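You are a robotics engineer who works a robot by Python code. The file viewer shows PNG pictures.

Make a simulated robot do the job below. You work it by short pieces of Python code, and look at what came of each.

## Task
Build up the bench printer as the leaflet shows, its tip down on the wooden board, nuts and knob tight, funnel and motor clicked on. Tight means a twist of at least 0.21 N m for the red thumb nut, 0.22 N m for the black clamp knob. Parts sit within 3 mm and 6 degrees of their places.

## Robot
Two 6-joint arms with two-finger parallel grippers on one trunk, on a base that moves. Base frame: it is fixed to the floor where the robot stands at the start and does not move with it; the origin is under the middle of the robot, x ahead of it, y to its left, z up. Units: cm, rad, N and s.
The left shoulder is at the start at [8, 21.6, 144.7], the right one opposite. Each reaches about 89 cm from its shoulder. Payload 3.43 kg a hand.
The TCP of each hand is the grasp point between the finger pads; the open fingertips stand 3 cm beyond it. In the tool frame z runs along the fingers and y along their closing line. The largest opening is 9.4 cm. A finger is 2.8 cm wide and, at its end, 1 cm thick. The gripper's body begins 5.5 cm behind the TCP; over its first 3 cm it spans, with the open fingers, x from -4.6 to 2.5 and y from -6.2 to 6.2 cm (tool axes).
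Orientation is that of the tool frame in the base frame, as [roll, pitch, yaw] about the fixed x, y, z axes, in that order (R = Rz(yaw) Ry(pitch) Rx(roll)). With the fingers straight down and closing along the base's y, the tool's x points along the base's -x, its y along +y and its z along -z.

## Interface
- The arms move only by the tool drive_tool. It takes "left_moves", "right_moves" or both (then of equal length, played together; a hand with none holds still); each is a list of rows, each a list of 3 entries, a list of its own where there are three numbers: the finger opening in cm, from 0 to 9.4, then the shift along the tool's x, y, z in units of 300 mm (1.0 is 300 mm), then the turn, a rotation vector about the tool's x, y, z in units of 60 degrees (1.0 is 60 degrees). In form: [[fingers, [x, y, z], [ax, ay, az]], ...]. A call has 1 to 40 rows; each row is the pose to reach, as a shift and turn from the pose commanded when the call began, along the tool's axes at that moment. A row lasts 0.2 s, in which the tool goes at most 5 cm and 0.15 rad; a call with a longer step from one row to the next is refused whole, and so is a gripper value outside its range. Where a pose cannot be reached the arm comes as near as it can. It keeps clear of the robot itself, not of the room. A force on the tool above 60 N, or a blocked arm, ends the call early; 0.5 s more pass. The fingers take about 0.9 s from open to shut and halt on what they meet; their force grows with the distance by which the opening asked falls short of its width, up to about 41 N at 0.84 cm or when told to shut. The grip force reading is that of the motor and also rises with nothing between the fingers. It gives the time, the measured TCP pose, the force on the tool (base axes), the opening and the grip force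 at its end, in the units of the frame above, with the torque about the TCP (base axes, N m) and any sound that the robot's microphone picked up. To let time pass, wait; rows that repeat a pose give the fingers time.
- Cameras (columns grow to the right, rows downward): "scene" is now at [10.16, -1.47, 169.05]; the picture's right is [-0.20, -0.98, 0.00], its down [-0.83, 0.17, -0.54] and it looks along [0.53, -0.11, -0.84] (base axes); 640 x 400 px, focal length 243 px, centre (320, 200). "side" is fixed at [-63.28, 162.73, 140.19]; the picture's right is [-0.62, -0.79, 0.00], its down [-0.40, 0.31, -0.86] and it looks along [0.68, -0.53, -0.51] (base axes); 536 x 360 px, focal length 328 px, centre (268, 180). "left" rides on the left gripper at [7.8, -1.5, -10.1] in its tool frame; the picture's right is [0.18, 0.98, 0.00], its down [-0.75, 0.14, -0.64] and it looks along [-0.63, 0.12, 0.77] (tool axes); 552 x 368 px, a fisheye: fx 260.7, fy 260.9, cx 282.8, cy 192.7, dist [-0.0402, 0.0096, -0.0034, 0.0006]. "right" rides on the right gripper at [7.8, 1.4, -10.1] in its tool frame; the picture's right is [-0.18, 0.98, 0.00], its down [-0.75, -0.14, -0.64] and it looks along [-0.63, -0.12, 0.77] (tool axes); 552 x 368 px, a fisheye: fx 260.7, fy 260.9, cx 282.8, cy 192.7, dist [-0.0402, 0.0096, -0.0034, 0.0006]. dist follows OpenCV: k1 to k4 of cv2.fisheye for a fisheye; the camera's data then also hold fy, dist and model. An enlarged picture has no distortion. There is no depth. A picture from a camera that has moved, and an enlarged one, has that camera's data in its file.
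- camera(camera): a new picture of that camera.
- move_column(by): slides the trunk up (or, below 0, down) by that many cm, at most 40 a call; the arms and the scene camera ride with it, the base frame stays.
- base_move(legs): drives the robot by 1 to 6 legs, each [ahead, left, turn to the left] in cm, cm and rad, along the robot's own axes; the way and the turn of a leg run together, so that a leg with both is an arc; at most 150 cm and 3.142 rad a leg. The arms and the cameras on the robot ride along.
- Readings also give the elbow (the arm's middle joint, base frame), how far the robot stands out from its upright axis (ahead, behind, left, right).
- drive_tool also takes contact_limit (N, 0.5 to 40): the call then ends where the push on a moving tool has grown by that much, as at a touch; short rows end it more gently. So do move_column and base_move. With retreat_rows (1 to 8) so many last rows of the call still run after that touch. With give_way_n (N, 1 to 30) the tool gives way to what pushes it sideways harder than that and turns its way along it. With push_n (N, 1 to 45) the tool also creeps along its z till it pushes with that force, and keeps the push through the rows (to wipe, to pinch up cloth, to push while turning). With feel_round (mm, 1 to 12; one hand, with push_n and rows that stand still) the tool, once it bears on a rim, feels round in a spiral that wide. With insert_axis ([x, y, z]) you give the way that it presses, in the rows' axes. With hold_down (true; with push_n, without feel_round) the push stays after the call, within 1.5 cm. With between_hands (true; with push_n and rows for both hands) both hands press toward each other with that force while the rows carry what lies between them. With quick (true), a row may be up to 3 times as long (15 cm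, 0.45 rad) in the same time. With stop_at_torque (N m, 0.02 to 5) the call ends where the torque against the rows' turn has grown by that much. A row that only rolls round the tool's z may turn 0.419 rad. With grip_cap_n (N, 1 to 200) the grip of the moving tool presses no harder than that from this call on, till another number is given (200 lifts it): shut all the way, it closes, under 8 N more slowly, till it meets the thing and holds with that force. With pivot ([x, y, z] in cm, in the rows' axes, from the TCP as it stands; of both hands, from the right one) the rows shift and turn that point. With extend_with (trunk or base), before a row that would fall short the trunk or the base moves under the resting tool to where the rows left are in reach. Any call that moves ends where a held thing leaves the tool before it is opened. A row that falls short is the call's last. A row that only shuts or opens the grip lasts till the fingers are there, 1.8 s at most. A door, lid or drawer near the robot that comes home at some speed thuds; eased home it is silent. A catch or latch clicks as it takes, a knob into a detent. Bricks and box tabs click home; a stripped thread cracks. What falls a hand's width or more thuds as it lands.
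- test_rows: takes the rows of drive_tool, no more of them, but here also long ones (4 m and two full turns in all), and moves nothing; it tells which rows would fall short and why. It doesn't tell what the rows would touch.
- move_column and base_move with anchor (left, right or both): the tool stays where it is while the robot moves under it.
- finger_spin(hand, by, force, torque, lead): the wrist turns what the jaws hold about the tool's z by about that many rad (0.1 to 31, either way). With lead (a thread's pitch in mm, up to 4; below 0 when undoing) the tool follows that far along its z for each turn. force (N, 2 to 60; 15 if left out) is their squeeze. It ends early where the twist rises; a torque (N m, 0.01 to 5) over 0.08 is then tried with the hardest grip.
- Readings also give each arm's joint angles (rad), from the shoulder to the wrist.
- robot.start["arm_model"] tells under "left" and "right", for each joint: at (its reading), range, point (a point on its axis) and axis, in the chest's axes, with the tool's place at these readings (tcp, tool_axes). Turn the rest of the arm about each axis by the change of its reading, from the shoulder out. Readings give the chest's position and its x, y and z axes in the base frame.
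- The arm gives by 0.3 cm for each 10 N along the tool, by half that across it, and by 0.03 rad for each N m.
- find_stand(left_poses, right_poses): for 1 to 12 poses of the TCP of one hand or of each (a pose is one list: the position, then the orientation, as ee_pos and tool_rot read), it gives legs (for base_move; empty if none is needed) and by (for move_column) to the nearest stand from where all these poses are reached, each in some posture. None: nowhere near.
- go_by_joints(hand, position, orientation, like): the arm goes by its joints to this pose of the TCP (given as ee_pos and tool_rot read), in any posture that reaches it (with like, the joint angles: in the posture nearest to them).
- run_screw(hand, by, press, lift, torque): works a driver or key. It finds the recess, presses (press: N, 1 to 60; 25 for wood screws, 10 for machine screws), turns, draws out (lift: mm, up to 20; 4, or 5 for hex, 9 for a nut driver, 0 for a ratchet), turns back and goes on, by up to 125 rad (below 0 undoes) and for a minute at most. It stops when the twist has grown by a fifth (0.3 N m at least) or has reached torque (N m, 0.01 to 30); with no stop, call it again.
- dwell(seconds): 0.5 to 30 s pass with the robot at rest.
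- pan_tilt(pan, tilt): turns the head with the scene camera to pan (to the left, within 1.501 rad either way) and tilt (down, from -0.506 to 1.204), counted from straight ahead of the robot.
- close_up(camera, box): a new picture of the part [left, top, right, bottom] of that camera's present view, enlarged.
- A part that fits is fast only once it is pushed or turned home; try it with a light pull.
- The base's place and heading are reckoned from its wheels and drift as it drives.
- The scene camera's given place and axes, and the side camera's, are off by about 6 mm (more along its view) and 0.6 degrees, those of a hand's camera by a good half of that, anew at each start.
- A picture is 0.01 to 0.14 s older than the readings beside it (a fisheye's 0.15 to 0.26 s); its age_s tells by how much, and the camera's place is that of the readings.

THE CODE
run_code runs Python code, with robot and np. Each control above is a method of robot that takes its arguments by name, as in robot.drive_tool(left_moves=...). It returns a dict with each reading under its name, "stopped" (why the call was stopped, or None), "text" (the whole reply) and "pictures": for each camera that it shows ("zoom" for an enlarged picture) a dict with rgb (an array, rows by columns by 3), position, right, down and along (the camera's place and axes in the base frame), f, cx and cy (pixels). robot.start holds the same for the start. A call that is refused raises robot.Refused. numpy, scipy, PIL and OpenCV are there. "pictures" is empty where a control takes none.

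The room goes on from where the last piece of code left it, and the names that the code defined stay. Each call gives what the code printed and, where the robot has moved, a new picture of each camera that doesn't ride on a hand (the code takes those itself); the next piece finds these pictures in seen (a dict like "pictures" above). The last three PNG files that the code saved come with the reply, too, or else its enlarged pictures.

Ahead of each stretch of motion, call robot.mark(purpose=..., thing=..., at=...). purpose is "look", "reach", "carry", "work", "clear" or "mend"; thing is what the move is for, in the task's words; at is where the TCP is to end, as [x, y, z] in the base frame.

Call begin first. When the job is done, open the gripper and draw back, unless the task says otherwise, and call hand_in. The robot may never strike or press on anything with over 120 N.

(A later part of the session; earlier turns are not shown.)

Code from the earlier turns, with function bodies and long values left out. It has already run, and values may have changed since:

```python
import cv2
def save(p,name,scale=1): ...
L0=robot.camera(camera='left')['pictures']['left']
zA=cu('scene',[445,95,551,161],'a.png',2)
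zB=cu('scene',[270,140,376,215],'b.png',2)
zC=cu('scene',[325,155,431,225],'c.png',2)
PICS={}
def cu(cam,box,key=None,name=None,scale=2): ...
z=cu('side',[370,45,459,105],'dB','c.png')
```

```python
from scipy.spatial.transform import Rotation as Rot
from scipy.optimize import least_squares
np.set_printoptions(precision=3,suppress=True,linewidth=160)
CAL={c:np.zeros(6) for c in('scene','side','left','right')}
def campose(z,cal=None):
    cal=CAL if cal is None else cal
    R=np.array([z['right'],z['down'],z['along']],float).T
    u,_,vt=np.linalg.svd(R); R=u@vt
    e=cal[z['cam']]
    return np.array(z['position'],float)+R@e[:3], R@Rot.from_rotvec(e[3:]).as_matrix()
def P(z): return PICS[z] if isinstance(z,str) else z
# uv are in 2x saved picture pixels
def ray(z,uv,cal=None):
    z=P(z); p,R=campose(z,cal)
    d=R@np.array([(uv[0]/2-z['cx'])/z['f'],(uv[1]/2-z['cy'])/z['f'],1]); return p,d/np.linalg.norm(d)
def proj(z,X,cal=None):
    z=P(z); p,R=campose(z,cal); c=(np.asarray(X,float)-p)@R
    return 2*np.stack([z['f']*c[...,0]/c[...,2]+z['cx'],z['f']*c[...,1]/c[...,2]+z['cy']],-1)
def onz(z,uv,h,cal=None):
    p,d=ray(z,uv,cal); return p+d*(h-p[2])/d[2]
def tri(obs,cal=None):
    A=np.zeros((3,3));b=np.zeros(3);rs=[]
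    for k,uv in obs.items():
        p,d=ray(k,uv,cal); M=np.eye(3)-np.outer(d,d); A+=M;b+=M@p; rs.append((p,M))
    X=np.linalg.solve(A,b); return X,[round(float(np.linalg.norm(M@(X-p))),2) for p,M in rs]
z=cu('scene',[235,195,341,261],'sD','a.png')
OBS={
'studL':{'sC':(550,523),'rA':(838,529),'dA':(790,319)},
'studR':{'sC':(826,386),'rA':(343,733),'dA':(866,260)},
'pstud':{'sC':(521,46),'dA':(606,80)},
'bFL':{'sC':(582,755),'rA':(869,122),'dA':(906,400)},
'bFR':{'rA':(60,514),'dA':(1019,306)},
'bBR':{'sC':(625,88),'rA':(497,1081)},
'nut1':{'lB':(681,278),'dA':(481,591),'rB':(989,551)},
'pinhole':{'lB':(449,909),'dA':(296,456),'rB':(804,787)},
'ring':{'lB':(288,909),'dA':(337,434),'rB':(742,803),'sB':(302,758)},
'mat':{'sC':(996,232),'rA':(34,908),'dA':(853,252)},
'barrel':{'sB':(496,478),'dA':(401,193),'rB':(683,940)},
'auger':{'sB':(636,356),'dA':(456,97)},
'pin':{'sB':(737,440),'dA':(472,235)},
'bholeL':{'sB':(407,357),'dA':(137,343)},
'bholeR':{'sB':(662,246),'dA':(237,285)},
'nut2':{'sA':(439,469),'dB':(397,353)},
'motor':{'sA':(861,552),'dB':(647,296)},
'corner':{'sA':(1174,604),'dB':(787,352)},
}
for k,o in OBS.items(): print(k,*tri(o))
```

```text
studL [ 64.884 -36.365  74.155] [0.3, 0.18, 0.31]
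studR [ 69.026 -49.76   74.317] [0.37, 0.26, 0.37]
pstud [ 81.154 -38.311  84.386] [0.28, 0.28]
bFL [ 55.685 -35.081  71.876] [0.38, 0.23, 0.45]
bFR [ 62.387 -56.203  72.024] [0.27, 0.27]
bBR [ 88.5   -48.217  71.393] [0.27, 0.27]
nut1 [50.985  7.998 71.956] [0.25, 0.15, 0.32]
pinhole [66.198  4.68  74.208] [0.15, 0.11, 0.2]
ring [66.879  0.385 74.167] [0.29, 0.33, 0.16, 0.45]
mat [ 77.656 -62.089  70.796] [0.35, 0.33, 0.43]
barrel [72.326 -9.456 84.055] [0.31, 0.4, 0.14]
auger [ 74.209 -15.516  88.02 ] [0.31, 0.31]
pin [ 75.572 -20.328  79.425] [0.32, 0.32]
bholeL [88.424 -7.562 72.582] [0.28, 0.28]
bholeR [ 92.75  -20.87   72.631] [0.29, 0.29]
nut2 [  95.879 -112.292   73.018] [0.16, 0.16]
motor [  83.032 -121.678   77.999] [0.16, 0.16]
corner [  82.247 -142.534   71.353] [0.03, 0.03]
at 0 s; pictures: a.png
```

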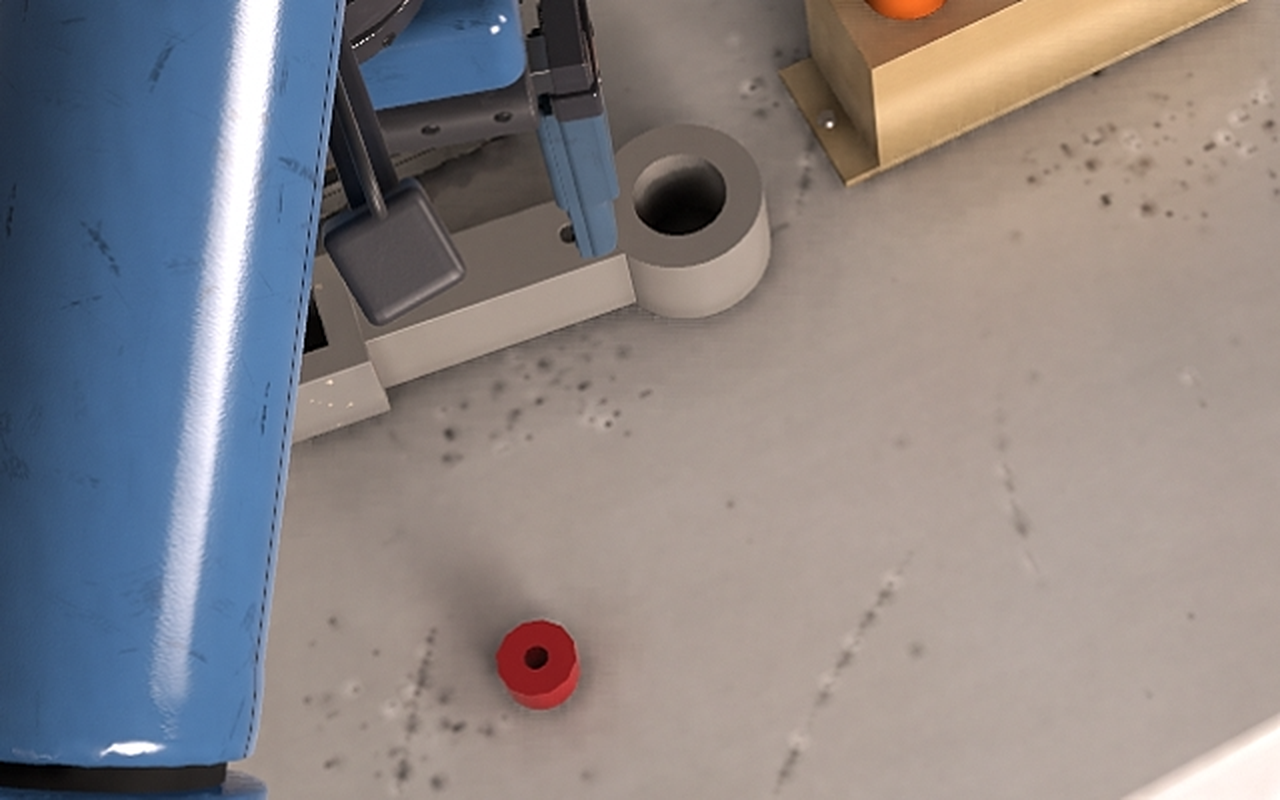

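```python
OBS['nut1']['sD']=(537,657); OBS['ring']['sD']=(680,195)
def ba(OBS,planes=(),sig_px=2.0,verbose=True):
    cams=list(CAL); keys=list(OBS)
    x0=np.concatenate([CAL[c] for c in cams]+[tri(OBS[k])[0] for k in keys])
    def res(x):
        cal={c:x[6*i:6*i+6] for i,c in enumerate(cams)}; X=x[6*len(cams):].reshape(-1,3); r=[]
        for c in cams:
            s=1 if c in('scene','side') else .55
            r+=list(cal[c][:3]/(s*np.array([.35,.35,.5])))+list(cal[c][3:]/(s*np.radians(.4)))
        for k,p in zip(keys,X):
            for z,uv in OBS[k].items(): r+=list((proj(z,p,cal)-uv)/sig_px)
        for pl in planes:
            zs=np.array([X[keys.index(k),2] for k in pl]); r+=list((zs-zs.mean())/.02)
        return np.array(r)
    s=least_squares(res,x0); x=s.x
    for i,c in enumerate(cams): CAL[c]=x[6*i:6*i+6]
    X=dict(zip(keys,x[6*len(cams):].reshape(-1,3)))
    if verbose:
        print('cost',s.cost); [print(c,CAL[c][:3],np.degrees(CAL[c][3:])) for c in cams]
    return X
X=ba(OBS,[('studL','studR'),('bFL','bFR','bBR'),('nut1','nut2'),('pinhole','ring'),('bholeL','bholeR')])
d=X['studL']-X['studR']; print(np.degrees(np.arctan2(-d[0],d[1])),np.linalg.norm(d))
d=X['bFL']-X['bFR']; print(np.degrees(np.arctan2(-d[0],d[1])),np.linalg.norm(d))
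d=X['bBR']-X['bFR']; print(np.degrees(np.arctan2(d[1],d[0])),np.linalg.norm(d))
TH=np.radians(17.4)
def uv(p): 
    p=np.asarray(p,float); return Rot.from_euler('z',-TH).apply(p)
def xy(p): return Rot.from_euler('z',TH).apply(np.asarray(p,float))
for k in X: print(k,X[k],uv(X[k]),tri(OBS[k])[1])
S0=dict(robot.start['pictures']['scene'],cam='scene'); PICS['S0']=S0
D0=dict(robot.start['pictures']['side'],cam='side'); PICS['D0']=D0
print('knob',uv(onz('sA',(476,196),72)))
print('funnel bottom',uv(onz('sB',(866,157),70.2)))
save(S0,'a.png',2); save(D0,'b.png',2)
z=cu('side',[350,170,510,290],'dC','c.png')
```

```text
cost 8.443038670084514
scene [-0.3   -0.119 -0.168] [0.194 0.145 0.241]
side [ 0.109 -0.079 -0.325] [-0.047 -0.101  0.297]
left [-0.167 -0.065 -0.228] [ 0.082 -0.136 -0.108]
right [ 0.125 -0.025  0.302] [-0.071 -0.021  0.12 ]
17.34915003321382 14.164709221437073
17.282213366489017 22.103108252213218
16.90969110143568 27.390409256798886
studL [ 65.135 -36.469  73.914] [ 51.249 -54.278  73.914] [0.03, 0.04, 0.07]
studR [ 69.359 -49.989  73.916] [ 51.236 -68.443  73.916] [0.04, 0.04, 0.0]
pstud [ 81.709 -38.873  83.966] [ 66.346 -61.528  83.966] [0.04, 0.04]
bFL [ 55.936 -35.183  71.507] [ 42.855 -50.3    71.507] [0.09, 0.03, 0.1]
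bFR [ 62.502 -56.288  71.506] [ 42.81  -72.403  71.506] [0.02, 0.02]
bBR [ 88.708 -48.321  71.505] [ 70.199 -72.638  71.505] [0.01, 0.01]
nut1 [51.055  7.793 71.742] [51.049 -7.831 71.742] [0.02, 0.03, 0.03, 0.04]
pinhole [66.303  4.448 74.015] [ 64.599 -15.583  74.015] [0.02, 0.04, 0.03]
ring [67.118  0.194 74.016] [ 64.105 -19.886  74.016] [0.02, 0.07, 0.06, 0.02, 0.03]
mat [ 78.084 -62.5    70.272] [ 55.821 -82.99   70.272] [0.04, 0.03, 0.07]
barrel [72.609 -9.589 83.952] [ 66.419 -30.863  83.952] [0.05, 0.06, 0.11]
auger [ 74.622 -15.813  87.78 ] [ 66.479 -37.405  87.78 ] [0.03, 0.03]
pin [ 76.049 -20.68   79.088] [ 66.385 -42.475  79.088] [0.01, 0.01]
bholeL [89.009 -7.884 72.318] [ 82.579 -34.14   72.318] [0.05, 0.05]
bholeR [ 93.36  -21.297  72.318] [ 82.719 -48.241  72.318] [0.03, 0.03]
nut2 [  97.169 -114.623   71.743] [  58.446 -138.435   71.743] [0.02, 0.02]
motor [  84.178 -124.318   76.642] [  43.15  -143.802   76.642] [0.05, 0.05]
corner [  83.503 -145.709   69.76 ] [  36.109 -164.012   69.76 ] [0.05, 0.05]
knob [  71.53  -155.979   72.   ]
funnel bottom [ 84.457 -61.399  70.2  ]
at 0 s; pictures: a.png, b.png, c.png
```

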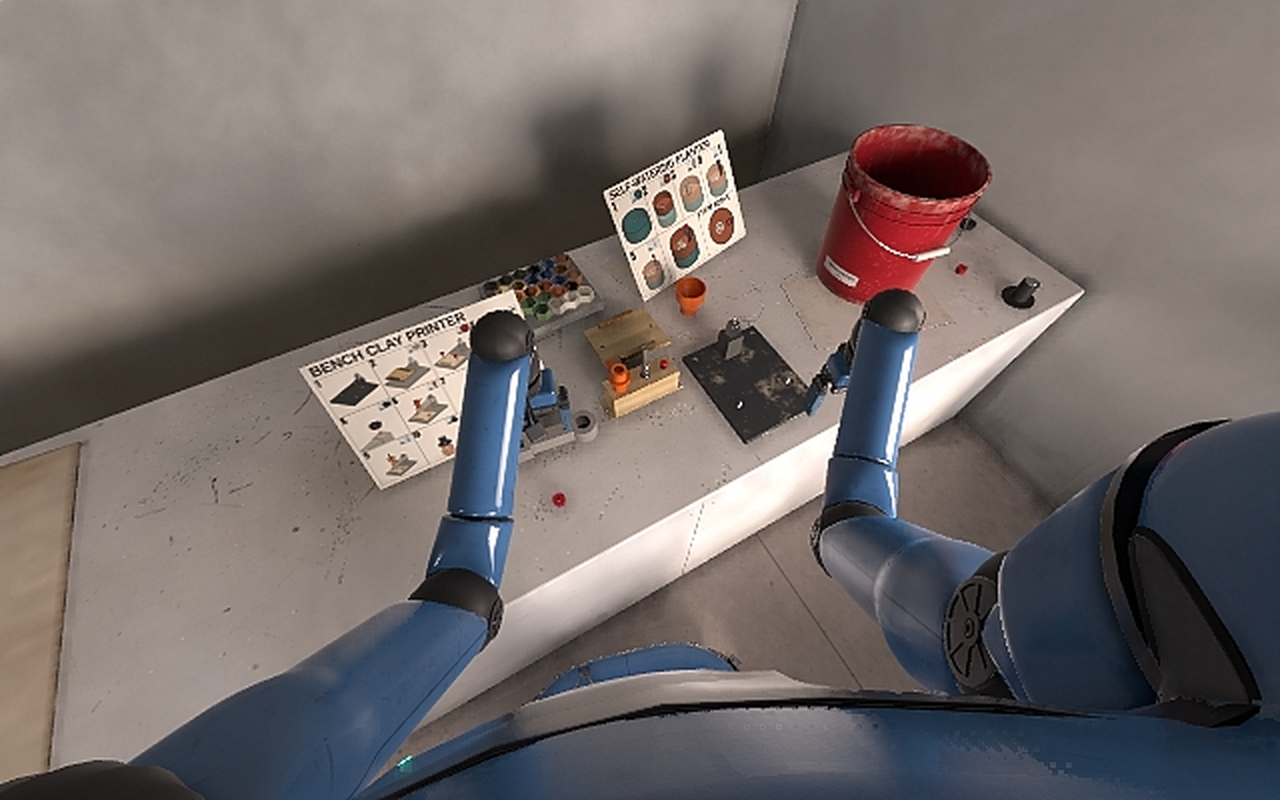

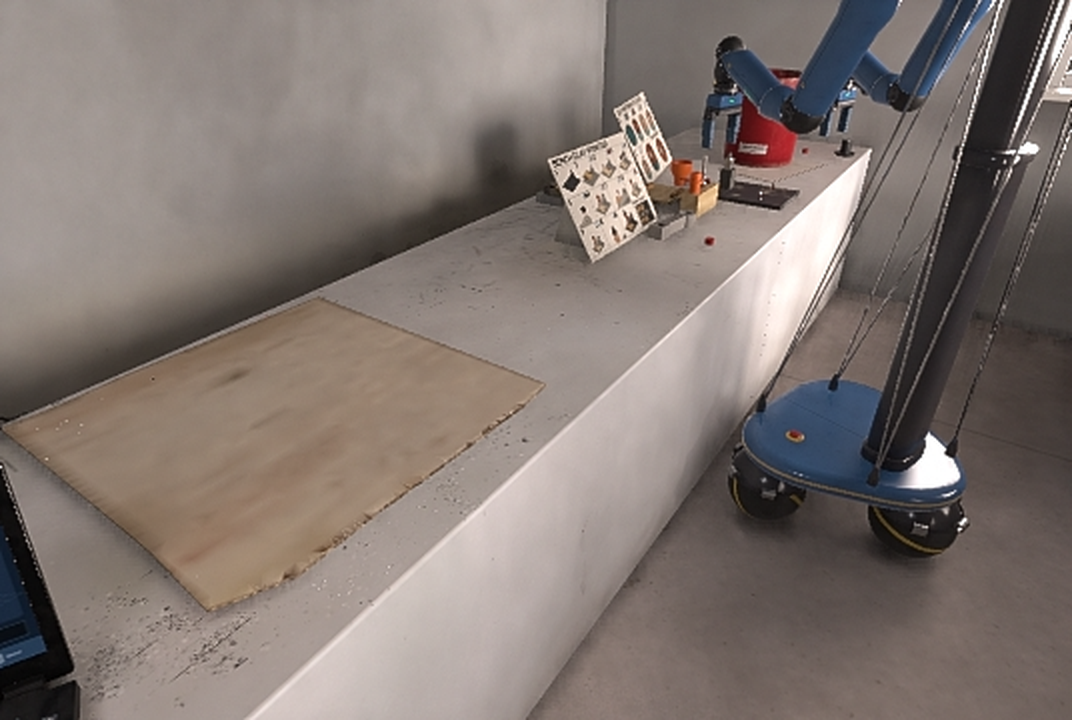

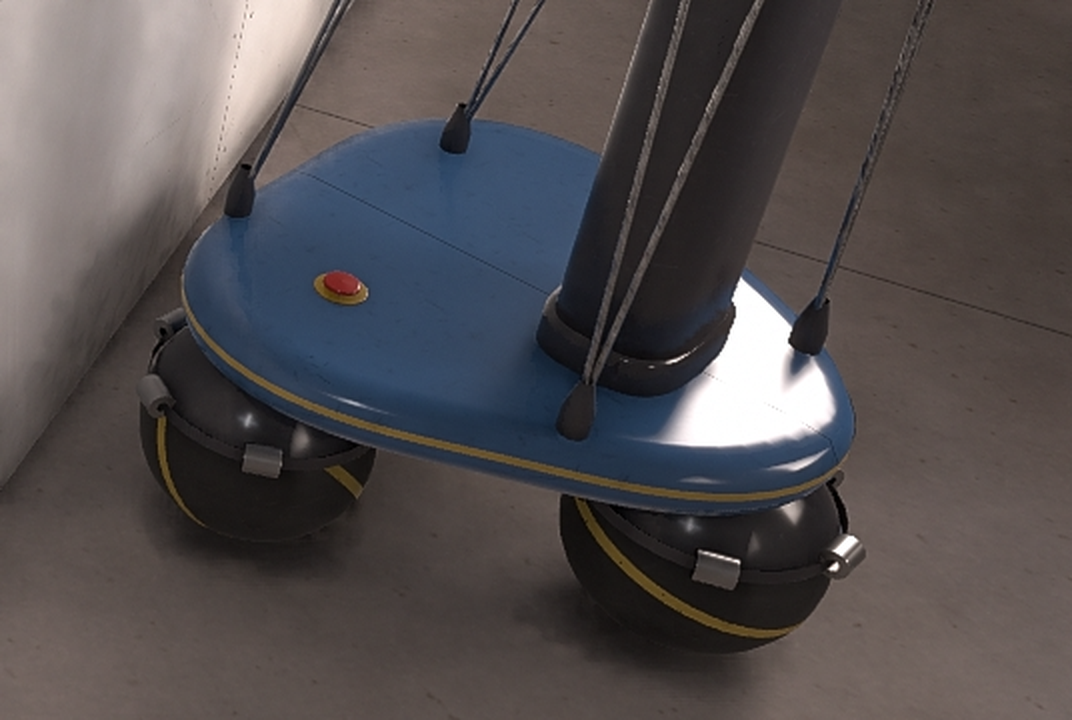

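```python
print('wheel FL',onz('dC',(257,428),11),'wheel back',onz('dC',(700,520),11))
print('rope FL',tri({'dC':(238,208),'lA':(597,200),'rB':(683,195)}))
print('rope FR',tri({'dC':(454,146),'lA':(455,86),'rB':(417,160)}))
for p in [(600,219),(550,213),(650,210),(690,170),(480,190),(420,130)]: 
    q=onz('lA',p,27); print('base rim',q,uv(q))
for p in [(615,224),(457,180),(675,200),(400,110)]: 
    q=onz('lA',p,15); print('rollers',q,uv(q))
print('bench foot',uv(onz('dC',(0,487),0)),uv(onz('dC',(300,90),0)),uv(onz('rB',(175,628),0)))
print('bench edge',uv(onz('lA',(0,338),70)),uv(onz('lA',(1100,146),70)))
print('wall foot',uv(onz('S0',(958,413),0)),uv(onz('S0',(1055,503),0)),uv(onz('D0',(840,288),0)),uv(onz('D0',(1060,330),0)))
print('bucket rim',[uv(onz('S0',p,104)) for p in [(852,152),(991,175),(900,124),(940,202)]])
print('bucket bottom',[uv(onz('S0',p,70.2)) for p in [(817,268),(830,292),(860,303)]],[uv(onz('dA',p,70.2)) for p in [(566,105),(780,167),(970,130)]])
print('bucket top',tri({'S0':(921,163),'D0':(785,73)}))
print('leaflet1 TR',uv(tri({'S0':(514,290),'D0':(621,132)})[0]),'TL',uv(tri({'S0':(299,368),'D0':(548,161)})[0]),'BL',uv(tri({'S0':(381,488),'D0':(591,262)})[0]),'BR',uv(onz('lB',(457,1063),70.3)))
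print('leaflet2 TR',uv(tri({'S0':(721,130),'D0':(642,92)})[0]),'TL',uv(tri({'S0':(603,191),'D0':(613,108)})[0]),'BL',uv(onz('sB',(630,115),70.3)),'BR',uv(onz('S0',(747,232),70.3)))
print('board corners',[uv(onz('sB',p,72.3)) for p in [(307,275),(627,141),(770,326)]])
print('near rail',[uv(tri(o)[0]) for o in [{'sB':(499,402),'dA':(238,327)},{'sB':(511,421),'dA':(259,331)},{'sB':(696,335),'dA':(330,289)},{'sB':(683,318),'dA':(311,285)}]])
print('far rail',[uv(onz('sB',p,73.7)) for p in [(381,231),(392,247),(560,155),(571,171)]])
print('rack',[uv(tri(o)[0]) for o in [{'sB':(471,646),'dA':(414,333)},{'sB':(818,488),'dA':(533,261)},{'sB':(409,545),'dA':(312,315)}]])
print('funnel top',uv(tri({'sB':(880,42),'dA':(313,132)})[0]))
print('arm',[uv(onz('lB',p,74.0)) for p in [(759,832),(951,833),(928,995),(750,992),(805,872),(900,873),(889,958),(796,957),(384,856),(404,961),(171,890),(404,915),(222,905),(354,915)]])
print('nut',[uv(onz('lB',p,71.75)) for p in [(618,278),(745,274),(681,204),(683,349),(662,278),(699,278)]])
```

```text
wheel FL [10.799 19.354 11.   ] wheel back [-22.029  -1.697  11.   ]
rope FL (array([22.495, 10.992, 27.164]), [0.27, 0.08, 0.3])
rope FR (array([ 15.351, -16.399,  26.897]), [0.25, 0.13, 0.21])
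base rim [24.566 12.362 27.   ] [27.139  4.45  27.   ]
base rim [25.682  2.099 27.   ] [25.134 -5.677 27.   ]
base rim [21.62  22.002 27.   ] [27.21  14.529 27.   ]
base rim [15.79  27.525 27.   ] [23.299 21.544 27.   ]
base rim [ 25.418 -11.97   27.   ] [ 20.676 -19.023  27.   ]
base rim [ 20.779 -22.691  27.   ] [ 13.042 -27.866  27.   ]
rollers [21.776 16.976 15.   ] [25.856  9.687 15.   ]
rollers [ 22.257 -19.552  15.   ] [ 15.392 -25.313  15.   ]
rollers [15.982 29.281 15.   ] [24.007 23.161 15.   ]
rollers [ 15.805 -30.414  15.   ] [  5.987 -33.749  15.   ]
bench foot [37.298 25.321  0.   ] [ 35.276 -69.412   0.   ] [ 35.261 -65.432   0.   ]
bench edge [ 36.292 -75.875  70.   ] [37.248 43.394 70.   ]
wall foot [  35.946 -167.141    0.   ] [  -8.1   -167.415    0.   ] [  34.567 -166.361    0.   ] [ -57.947 -173.688    0.   ]
bucket rim [array([  82.623, -102.791,  104.   ]), array([  60.205, -123.903,  104.   ]), array([  86.165, -121.951,  104.   ]), array([  58.849, -106.102,  104.   ])]
bucket bottom [array([  79.936, -103.107,   70.2  ]), array([ 70.558, -99.861,  70.2  ]), array([  63.227, -104.278,   70.2  ])] [array([  85.058, -110.086,   70.2  ]), array([  66.647, -101.495,   70.2  ]), array([  58.782, -118.707,   70.2  ])]
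bucket top (array([ 95.832, -83.307, 106.48 ]), [1.86, 1.86])
leaflet1 TR [ 87.425 -17.495  96.304] TL [87.32  24.714 96.336] BL [72.641 24.713 70.409] BR [ 72.011 -17.24   70.3  ]
leaflet2 TR [116.386 -89.579  96.851] TL [107.433 -48.585  97.179] BL [ 92.893 -52.192  70.3  ] BR [103.021 -94.667  70.3  ]
board corners [array([ 89.609, -32.194,  72.3  ]), array([ 89.711, -50.201,  72.3  ]), array([ 75.813, -50.262,  72.3  ])]
near rail [array([ 77.26 , -36.285,  73.546]), array([ 75.963, -36.247,  73.554]), array([ 76.054, -46.29 ,  73.611]), array([ 77.236, -46.252,  73.664])]
far rail [array([ 89.223, -36.151,  73.7  ]), array([ 88.042, -36.158,  73.7  ]), array([ 89.357, -46.162,  73.7  ]), array([ 88.15 , -46.124,  73.7  ])]
rack [array([ 63.566, -27.852,  77.552]), array([ 63.461, -44.907,  77.472]), array([ 69.466, -27.917,  77.548])]
funnel top [ 84.201 -61.238  78.534]
arm [array([63.372, -7.178, 74.   ]), array([63.996, -2.248, 74.   ]), array([68.862, -2.887, 74.   ]), array([68.17 , -7.803, 74.   ]), array([64.659, -6.064, 74.   ]), array([64.988, -3.582, 74.   ]), array([67.54 , -3.936, 74.   ]), array([67.204, -6.462, 74.   ]), array([ 62.877, -16.966,  74.   ]), array([ 66.042, -17.145,  74.   ]), array([ 63.17, -22.81,  74.  ]), array([ 64.646, -16.831,  74.   ]), array([ 63.767, -21.596,  74.   ]), array([ 64.485, -18.164,  74.   ])]
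nut [array([50.891, -9.204, 71.75 ]), array([51.151, -6.419, 71.75 ]), array([49.678, -7.674, 71.75 ]), array([52.457, -7.934, 71.75 ]), array([51.008, -8.241, 71.75 ]), array([51.106, -7.432, 71.75 ])]
at 0 s; pictures: none, as the robot has not moved
```

```python
ST=dict(robot.start); STAND=0
for z in PICS.values(): z['stand']=0
def upd(r,show=True,hands=('left','right')):
    global ST
    ST.update({k:v for k,v in r.items() if k!='pictures'})
    if show:
        skip=('joint angles','elbow','chest axes','stands out','head pan')
        other=[h for h in('left','right') if h not in hands]
        print(' | '.join(l for l in r['text'].split('\n') if not any(s in l for s in skip) and not any(l.startswith(o+'_') for o in other)))
    return r
def pos(h): return np.array(ST[h+'_ee_pos'],float)
def rot(h): return Rot.from_euler('xyz',ST[h+'_tool_rot'])
def down(psi): return Rot.from_euler('z',psi)*Rot.from_matrix(np.diag([-1.,1,-1]))
def path_rows(h,wps,g0=None,step=4.2,astep=0.135,blend=4.0,p0=None,R0=None,n=None,ease=True):
    """wps: list of (pos, Rot or None, opening or None), base frame; rounded corners, eased ends"""
    p0=pos(h) if p0 is None else p0; R0=rot(h) if R0 is None else R0
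    g=GR[h] if g0 is None else g0
    K=[np.r_[p0,0,0,0,g]]
    for p,R,gg in wps:
        K.append(np.r_[p,K[-1][3:6] if R is None else (R0.inv()*R).as_rotvec(),K[-1][6] if gg is None else gg])
    K=np.array(K); D=[K[0]]
    for i in range(1,len(K)-1):
        a,b,c=K[i-1],K[i],K[i+1]
        fa=min(.5,blend/max(np.linalg.norm((b-a)[:3]),1e-6)); fc=min(.5,blend/max(np.linalg.norm((c-b)[:3]),1e-6))
        A=b+(a-b)*fa; C=b+(c-b)*fc
        D+=[(1-t)**2*A+2*t*(1-t)*b+t*t*C for t in np.linspace(0,1,15)]
    D=np.array(D+[K[-1]]); d=np.diff(D,axis=0)
    c=np.maximum(np.maximum(np.linalg.norm(d[:,:3],axis=1)/step,np.linalg.norm(d[:,3:6],axis=1)/astep),np.abs(d[:,6])/2.2)+1e-9
    s=np.r_[0,np.cumsum(c)]
    N=max(int(np.ceil(s[-1]+(1 if ease else 0))),1) if n is None else n
    w=np.ones(N)
    if ease and N>1: w[0]=w[-1]=.5
    t=np.cumsum(w)/w.sum()*s[-1]
    Q=np.stack([np.interp(t,s,D[:,j]) for j in range(7)],1)
    return [[float(np.clip(q[6],0,9.4)),(R0.inv().apply(q[:3]-p0)/30).tolist(),(q[3:6]/np.radians(60)).tolist()] for q in Q]
GR={'left':9.4,'right':9.4}
def go(h,wps,test=False,step=4.2,astep=.135,blend=4.0,**kw):
    rows=path_rows(h,wps,step=step,astep=astep,blend=blend)
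    if test: print(len(rows),robot.test_rows(**{h+'_moves':rows})['text']); return
    r=robot.drive_tool(**{h+'_moves':rows},**kw); GR[h]=rows[-1][0]
    return upd(r,hands=(h,))
def cu(cam,box,key=None,name=None,scale=2):
    z=robot.close_up(camera=cam,box=[int(b) for b in box])['pictures']['zoom']; z['cam']=cam; z['stand']=STAND; z['t']=ST['clock']
    if cam in('left','right'): z['tcp']=pos(cam); z['R']=rot(cam)
    if key: PICS[key]=z
    if name: save(z,name,scale)
    return z
t=xy([3,-52,0]); print(t)
robot.mark(purpose='reach',thing='wooden board',at=(pos('left')+t).tolist())
r=upd(robot.base_move(legs=[[float(t[0]),float(t[1]),0.0]]))
go('left',[(xy([76.6,-41.3,100]),down(TH-np.pi/2),5)],test=True)
```

```text
[ 18.413 -48.723   0.   ]
clock: 3.2 | left_ee_pos: [70.54, -40.78, 101.4] | left_tool_rot: [-3.141, 0.001, -3.137] | left_contact_force: [-0.9, 1.0, -0.3] | left_ft_torque: [0.0, 0.0, -0.03] | left_gripper_width: 9.4 | left_finger_force: 0.0 | right_ee_pos: [66.84, -93.25, 98.05] | right_tool_rot: [-3.141, 0.0, -3.138] | right_contact_force: [0.1, 0.1, 0.4] | right_ft_torque: [-0.03, -0.01, -0.01] | right_gripper_width: 9.41 | right_finger_force: 0.0 | trunk travel left (down, up): [-77.8, 6.2] | robot x, y, heading: [18.05, -48.68, 0.0] | chest position: [17.88, -48.44, 144.74]
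11 every row is in reach
at 3 s; pictures: scene, side
```

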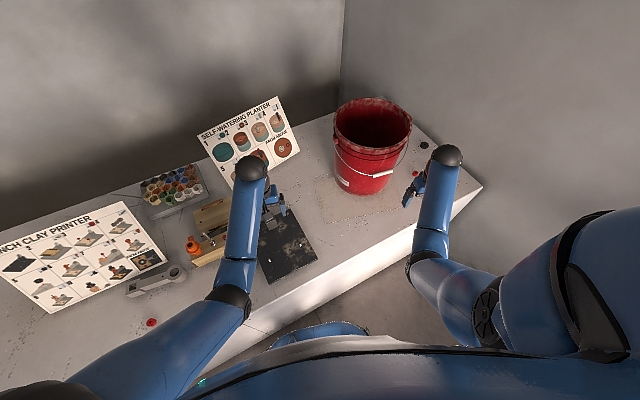

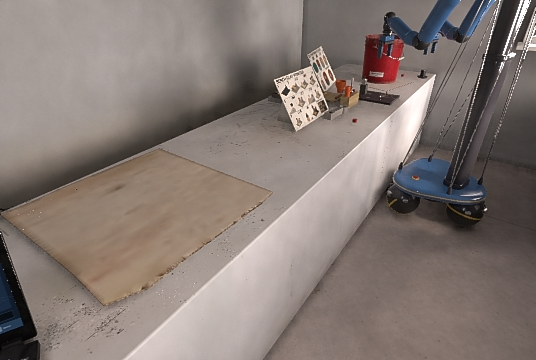

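```python
_full={}
def full(cam):
    k=(cam,ST['clock'])
    if k not in _full: _full[k]=dict(robot.camera(camera=cam)['pictures'][cam],cam=cam,stand=STAND)
    return _full[k]
def fullproj(z,Xw):
    p,R=campose(z); c=(np.asarray(Xw,float)-p)@R
    if z.get('model')=='fisheye':
        r=np.hypot(c[0],c[1]); th=np.arctan2(r,c[2]); k=z['dist']; td=th*(1+k[0]*th**2+k[1]*th**4+k[2]*th**6+k[3]*th**8)
        return np.array([z['f']*td*c[0]/r+z['cx'],z['fy']*td*c[1]/r+z['cy']]),np.linalg.norm(c)
    return np.array([z['f']*c[0]/c[2]+z['cx'],z['f']*c[1]/c[2]+z['cy']]),c[2]
def look(cam,Xw,half,key=None,name=None):
    F=full(cam); q,d=fullproj(F,Xw); H,W=F['rgb'].shape[:2]; s=max(F['f']*half/d,8)
    box=[max(0,q[0]-s),max(0,q[1]-s),min(W,q[0]+s),min(H,q[1]+s)]
    return cu(cam,box,key,name)
z=look('left',xy([55,-61.4,71.5]),13,'l1','a.png')
z=look('scene',xy([56,-64,71.5]),16,'s1','b.png')
z=cu('scene',[60,195,190,335],'s2','c.png')
```

```text
at 3 s; pictures: a.png, b.png, c.png
```

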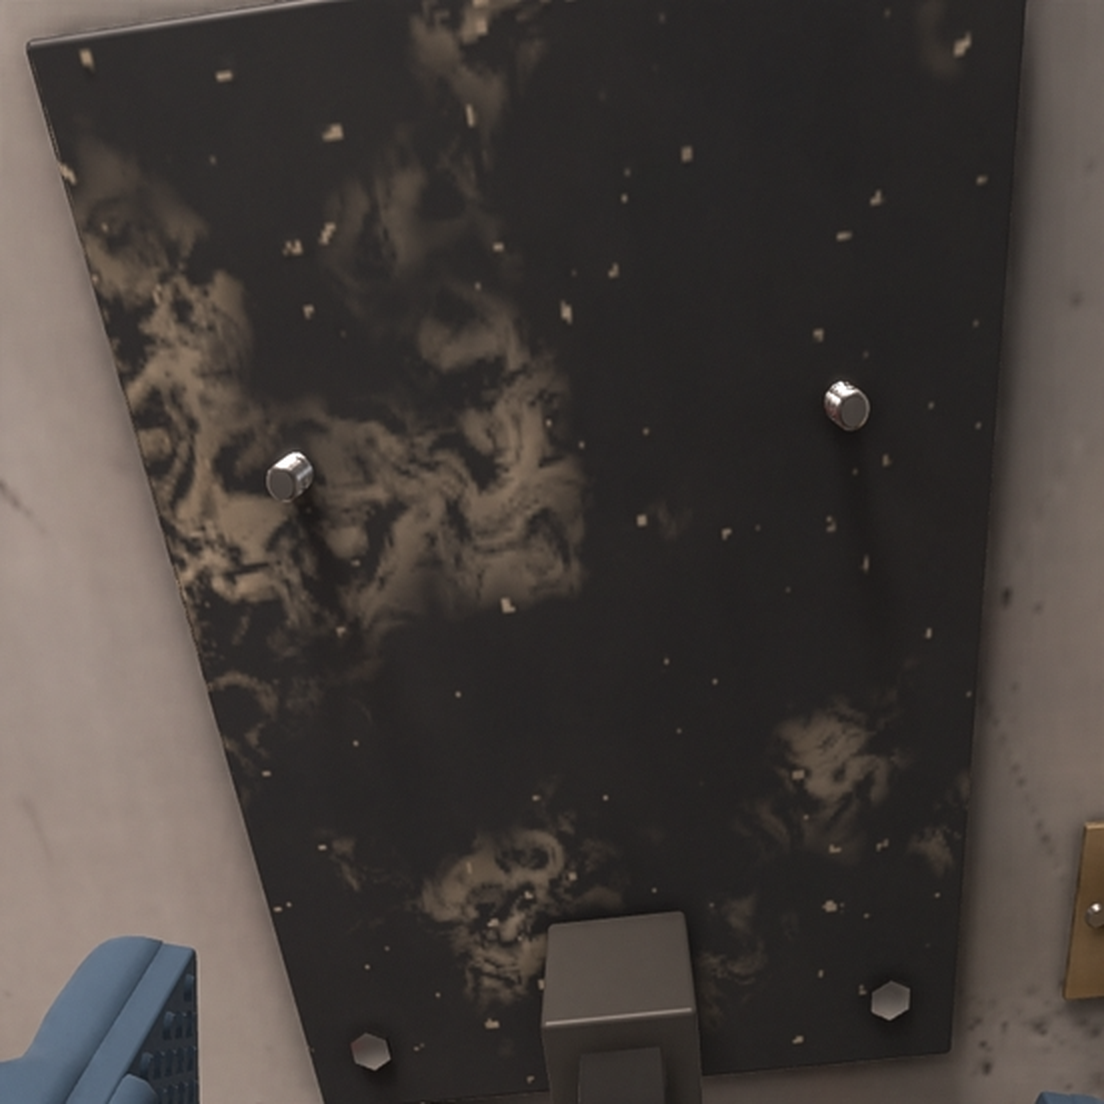

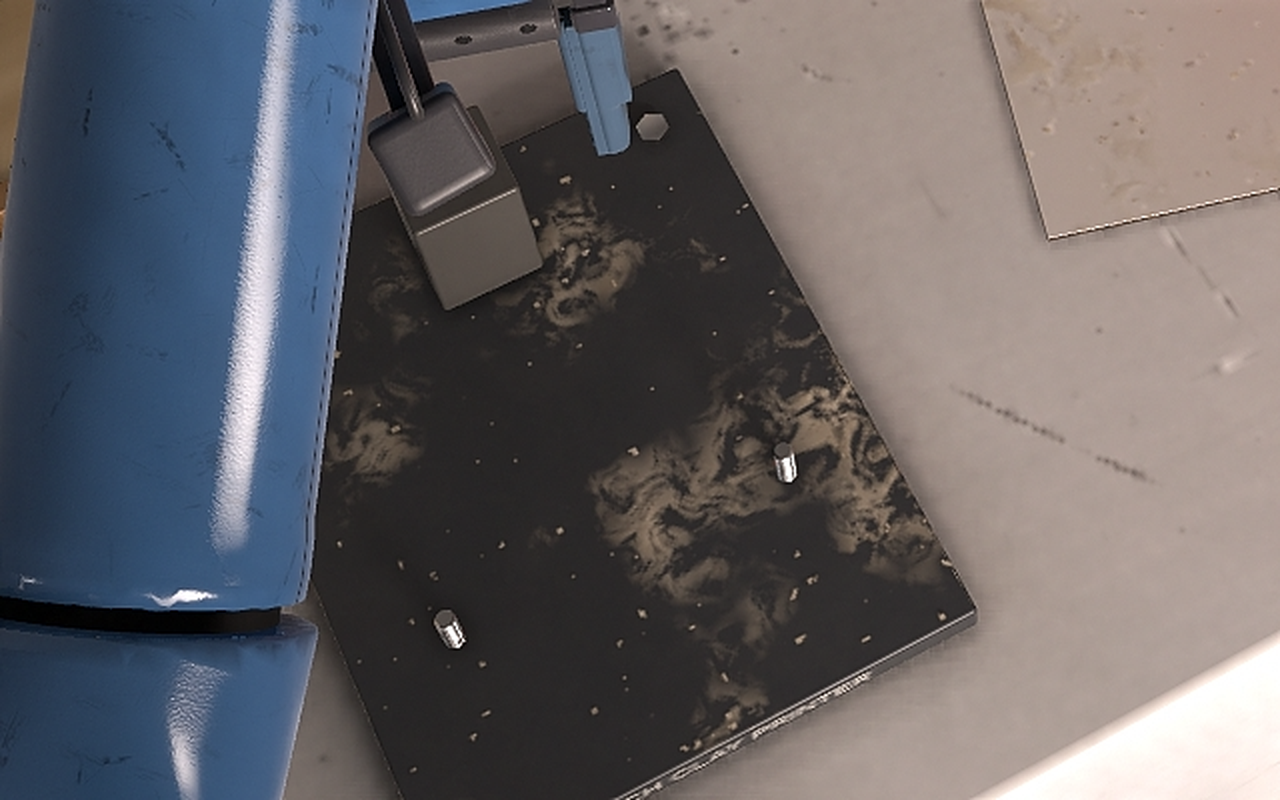

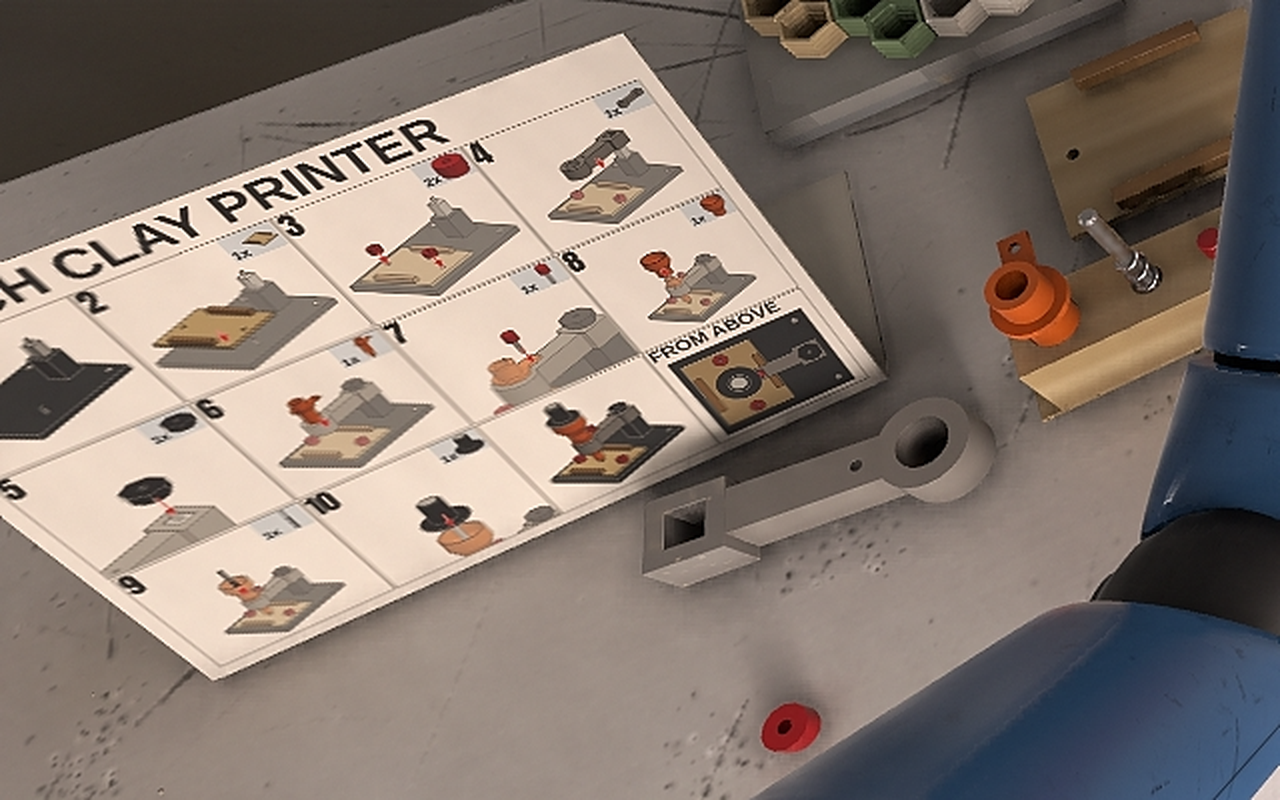

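```python
z=cu('scene',[70,200,176,275],'s3','a.png')
save(full('right'),'b.png',2)
z=cu('scene',[325,90,490,205],'s4','c.png')
```

```text
at 3 s; pictures: a.png, b.png, c.png
```

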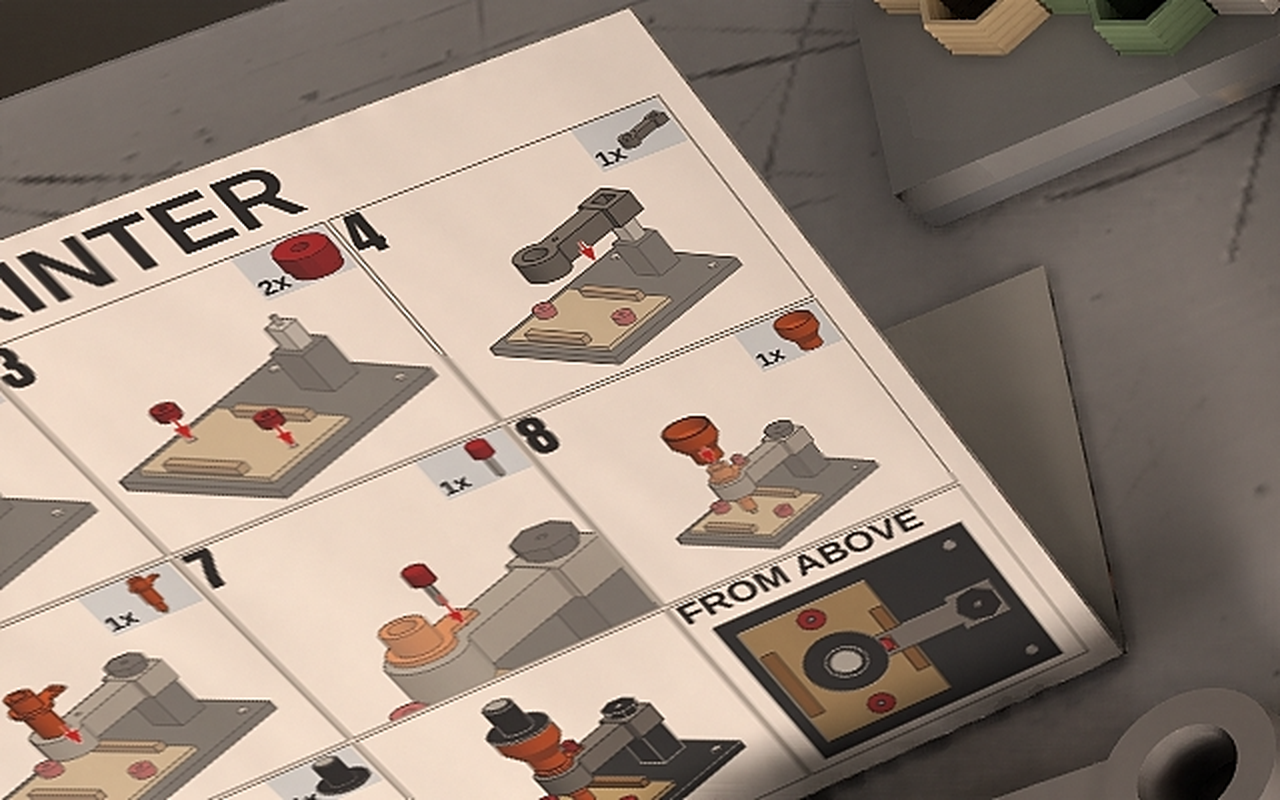

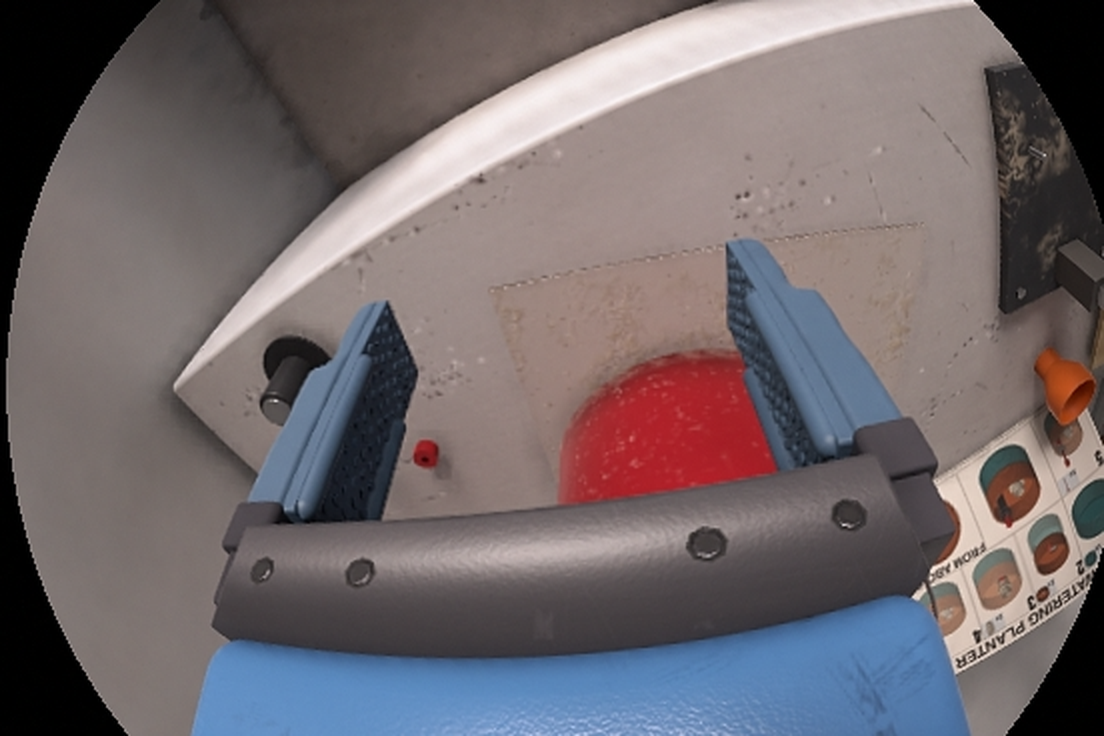

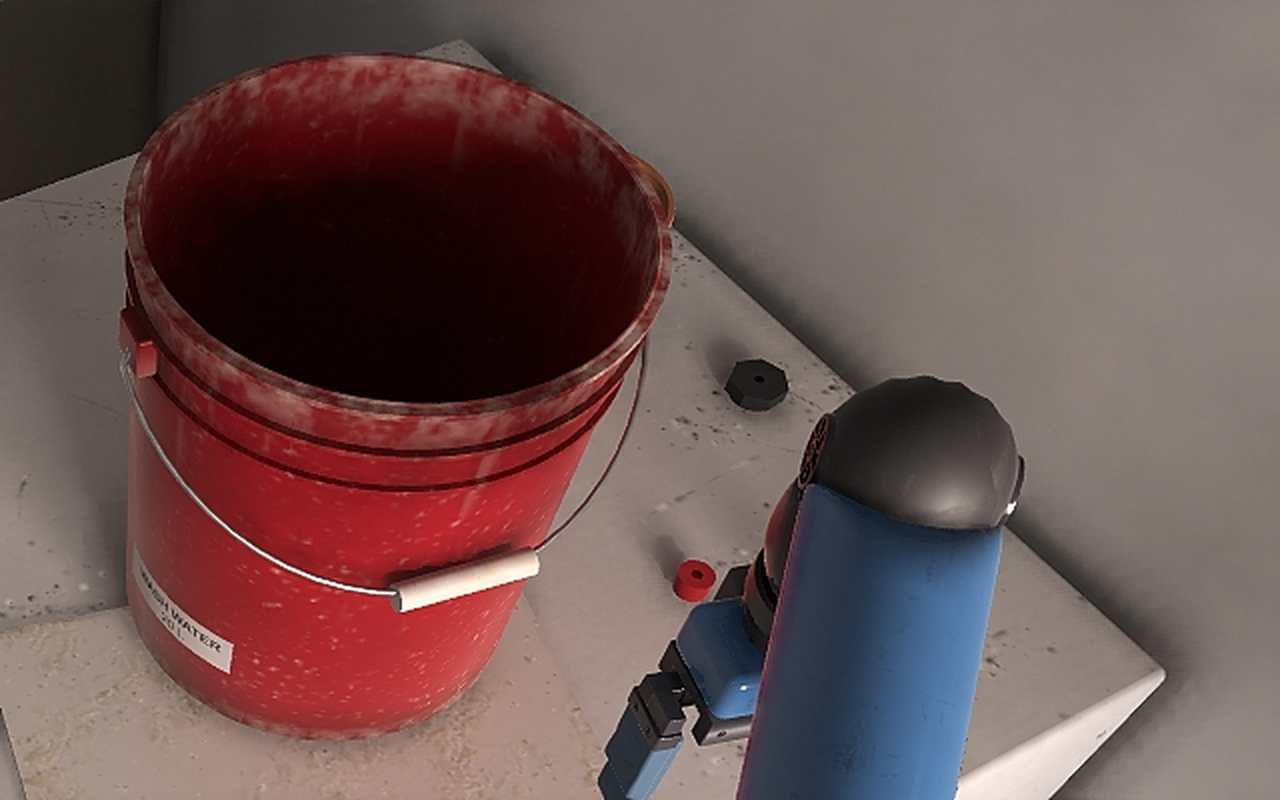

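```python
z=PICS['l1']; print(z['R'].inv().apply(z['position']-z['tcp']), z['R'].inv().apply([z['right'],z['down'],z['along']]))
R_=Rot.from_euler('xyz',robot.start['left_tool_rot']); print(R_.inv().apply(L0['position']-robot.start['left_ee_pos']),R_.inv().apply([L0['right'],L0['down'],L0['along']]))
z=full('right'); print(rot('right').inv().apply(z['position']-pos('right')))
print(full('left')['position'],PICS['l1']['position'],PICS['lB']['position'],L0['position'])
STAND=1
for k in('l1','s1','s2','s3','s4'): PICS[k]['stand']=1
for k in _full: _full[k]['stand']=1
SC={0:np.zeros(3),1:np.r_[ST['robot x, y, heading'][:2],0]}
CAL[('st',1)]=np.zeros(6)
def campose(z,cal=None):
    cal=CAL if cal is None else cal
    if '_R' not in z:
        R=np.array([z['right'],z['down'],z['along']],float).T
        u,_,vt=np.linalg.svd(R); z['_R']=u@vt
    R=z['_R']; e=cal[z['cam']]
    p=np.array(z['position'],float)+R@e[:3]; R=R@cv2.Rodrigues(e[3:])[0]
    s=z.get('stand',0)
    if s and z['cam']!='side':
        e=cal[('st',s)]; Q=cv2.Rodrigues(e[3:])[0]; p=Q@(p-SC[s])+SC[s]+e[:3]; R=Q@R
    e=cal.get(('v',z['cam'],z.get('t',0)))
    if e is not None: p=p+e[:3]; R=cv2.Rodrigues(e[3:])[0]@R
    return p,R
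def b2w(p,s=None):
    s=STAND if s is None else s; e=CAL[('st',s)]; return Rot.from_rotvec(e[3:]).apply(np.asarray(p,float)-SC[s])+SC[s]+e[:3]
def w2b(p):
    e=CAL[('st',STAND)]; return Rot.from_rotvec(e[3:]).inv().apply(np.asarray(p,float)-e[:3]-SC[STAND])+SC[STAND]
def B(p): return w2b(xy(p))      # bench coords -> present base frame
def U(p): return uv(b2w(p))
def DN(a): return down(np.radians(a)+TH-CAL[('st',STAND)][5])   # hand angle in degrees from bench normal
VS=[.06,.0007]
def ba(OBS,planes=(),sig_px=2.0,verbose=True,extra=None):
    for o in OBS.values():
        for k in o:
            z=PICS[k]
            if z['cam']!='side': CAL.setdefault(('v',z['cam'],z.get('t',0)),np.zeros(6))
    cams=list(CAL); keys=[k for k in OBS if len(OBS[k])>1]
    x0=np.concatenate([CAL[c] for c in cams]+[tri(OBS[k])[0] for k in keys])
    byp={}
    for i,k in enumerate(keys):
        for z,q in OBS[k].items(): byp.setdefault(z,([],[])); byp[z][0].append(i); byp[z][1].append(q)
    sg=[]
    for c in cams:
        if isinstance(c,tuple): sg+=[1.5,1.5,.03,.0005,.0005,.02] if c[0]=='st' else [VS[0]]*3+[VS[1]]*3
        else: s=1 if c in('scene','side') else .55; sg+=list(s*np.array([.35,.35,.5]+[np.radians(.4)]*3))
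    sg=np.array(sg)
    def res(x):
        cal={c:x[6*i:6*i+6] for i,c in enumerate(cams)}; X=x[6*len(cams):].reshape(-1,3); r=[x[:len(sg)]/sg]
        for z,(ii,q) in byp.items(): r.append(((proj(z,X[ii],cal)-q)/PICS[z].get('sig',sig_px)).ravel())
        for pl in planes:
            zs=np.array([X[keys.index(k),2] for k in pl if k in keys]); r.append((zs-zs.mean())/.02)
        if extra: r.append(extra(cal,dict(zip(keys,X))))
        return np.concatenate(r)
    s=least_squares(res,x0,loss='soft_l1',f_scale=2.0,x_scale='jac',max_nfev=30); x=s.x
    for i,c in enumerate(cams): CAL[c]=x[6*i:6*i+6]
    X=dict(zip(keys,x[6*len(cams):].reshape(-1,3)))
    if verbose:
        sd=np.sqrt(np.diag(np.linalg.pinv(s.jac.T@s.jac)))
        print('cost',round(s.cost,1),len(s.fun)-len(x))
        for i,c in enumerate(cams):
            if c[0]!='v' or c[2]==ST['clock']: print(c,CAL[c][:3],np.degrees(CAL[c][3:]),'sd',sd[6*i:6*i+3])
        for k in keys:
            for z,q in OBS[k].items():
                e=proj(z,X[k])-q
                if np.linalg.norm(e)>5: print('  big',k,z,e)
    return X
def add(pic,**pts):
    for k,q in pts.items(): OBS.setdefault(k,{})[pic]=q
add('l1',studL=(852,410),studR=(283,484),bFR=(28,46),boltR=(371,1052),boltL=(891,1001),k1=(686,153),k2=(642,520),k3=(224,76),k4=(843,236),k5=(492,1024),k6=(830,906),k7=(458,694),k8=(605,798))
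add('s1',studL=(445,619),studR=(784,452),bFR=(975,610),boltR=(652,126),bBR=(677,69),mat=(1048,238),k1=(595,711),k2=(560,530),k3=(866,639),k4=(486,713),k5=(566,180),k7=(652,388),k8=(530,364))
add('rA',boltR=(528,1038),k1=(616,385),k2=(659,616),k3=(215,478),k4=(780,384),k5=(636,985),k6=(946,815),k7=(529,776),k8=(691,803))
add('sC',boltR=(618,134),boltL=(292,283),k1=(686,609),k2=(616,465),k4=(587,611),k6=(369,324),k7=(671,350))
add('s2',nut1=(787,726),pinhole=(856,465),ring=(921,441),barrel=(1011,285),auger=(1087,217),bholeL=(1074,154),aC1=(643,574),aC2=(724,478))
add('lB',aC1=(951,833),aC2=(750,992))
add('s4',nut2=(697,574),knob=(759,379),corner=(1164,672)); add('sA',knob=(478,197))
PL=[('studL','studR'),('bFL','bFR','bBR','k1','k2','k3','k4','k5','k6','k7','k8'),('nut1','nut2'),('pinhole','ring','aC1','aC2'),('bholeL','bholeR'),('boltL','boltR')]
X=ba(OBS,PL)
for k in X: print(k,uv(X[k]))
```

```text
[  7.787  -1.47  -10.037] [[ 0.185  0.983  0.001]
 [-0.755  0.143 -0.64 ]
 [-0.629  0.118  0.768]]
[  7.73   -1.187 -10.112] [[ 0.182  0.983 -0.   ]
 [-0.755  0.14  -0.641]
 [-0.63   0.117  0.767]]
[  7.784   1.592 -10.121]
[ 62.75 -42.28 111.43] [ 62.75 -42.28 111.43] [ 44.88   6.25 111.46] [ 44.88   6.25 111.46]
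cost 19.4 136
scene [-0.085 -0.375 -0.087] [0.023 0.021 0.271] sd [0.208 0.277 0.277]
side [ 0.105 -0.202 -0.406] [-0.109 -0.101  0.271] sd [0.315 0.311 0.497]
left [-0.097 -0.046 -0.289] [ 0.066 -0.136  0.01 ] sd [0.163 0.158 0.228]
right [ 0.13  -0.12   0.488] [-0.009  0.113  0.152] sd [0.175 0.163 0.25 ]
('st', 1) [ 0.498 -0.394  0.006] [ 0.001 -0.003  0.083] sd [0.151 0.174 0.03 ]
('v', 'left', 3.2) [0.001 0.016 0.016] [ 0.006 -0.003 -0.007] sd [0.057 0.057 0.058]
('v', 'scene', 3.2) [-0.    -0.017  0.009] [-0.012  0.004  0.002] sd [0.057 0.057 0.058]
studL [ 51.251 -54.216  73.802]
studR [ 51.186 -68.262  73.808]
pstud [ 66.312 -61.402  83.891]
bFL [ 42.805 -50.206  71.55 ]
bFR [ 42.733 -72.13   71.553]
bBR [ 70.003 -72.348  71.551]
nut1 [51.048 -7.769 71.684]
pinhole [ 64.611 -15.547  73.977]
ring [ 64.104 -19.829  73.979]
mat [ 55.757 -82.715  70.217]
barrel [ 66.431 -30.81   83.885]
auger [ 66.445 -37.31   87.744]
pin [ 66.366 -42.39   79.021]
bholeL [ 82.563 -34.06   72.232]
bholeR [ 82.673 -48.11   72.232]
nut2 [  58.329 -137.8     71.687]
motor [  43.052 -143.      76.679]
corner [  35.982 -162.866   69.88 ]
boltR [ 67.758 -70.146  71.947]
boltL [ 67.827 -52.579  71.948]
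k1 [ 46.15  -57.759  71.554]
k2 [ 53.294 -59.471  71.555]
k3 [ 43.703 -67.951  71.556]
k4 [ 48.044 -54.157  71.556]
k5 [ 67.382 -65.932  71.554]
k6 [ 64.532 -54.514  71.555]
k7 [ 56.998 -65.136  71.555]
k8 [ 60.367 -61.256  71.554]
aC1 [64.028 -2.179 73.978]
aC2 [68.173 -7.723 73.98 ]
knob [  71.318 -155.383   71.81 ]
at 3 s; pictures: none, as the robot has not moved
```

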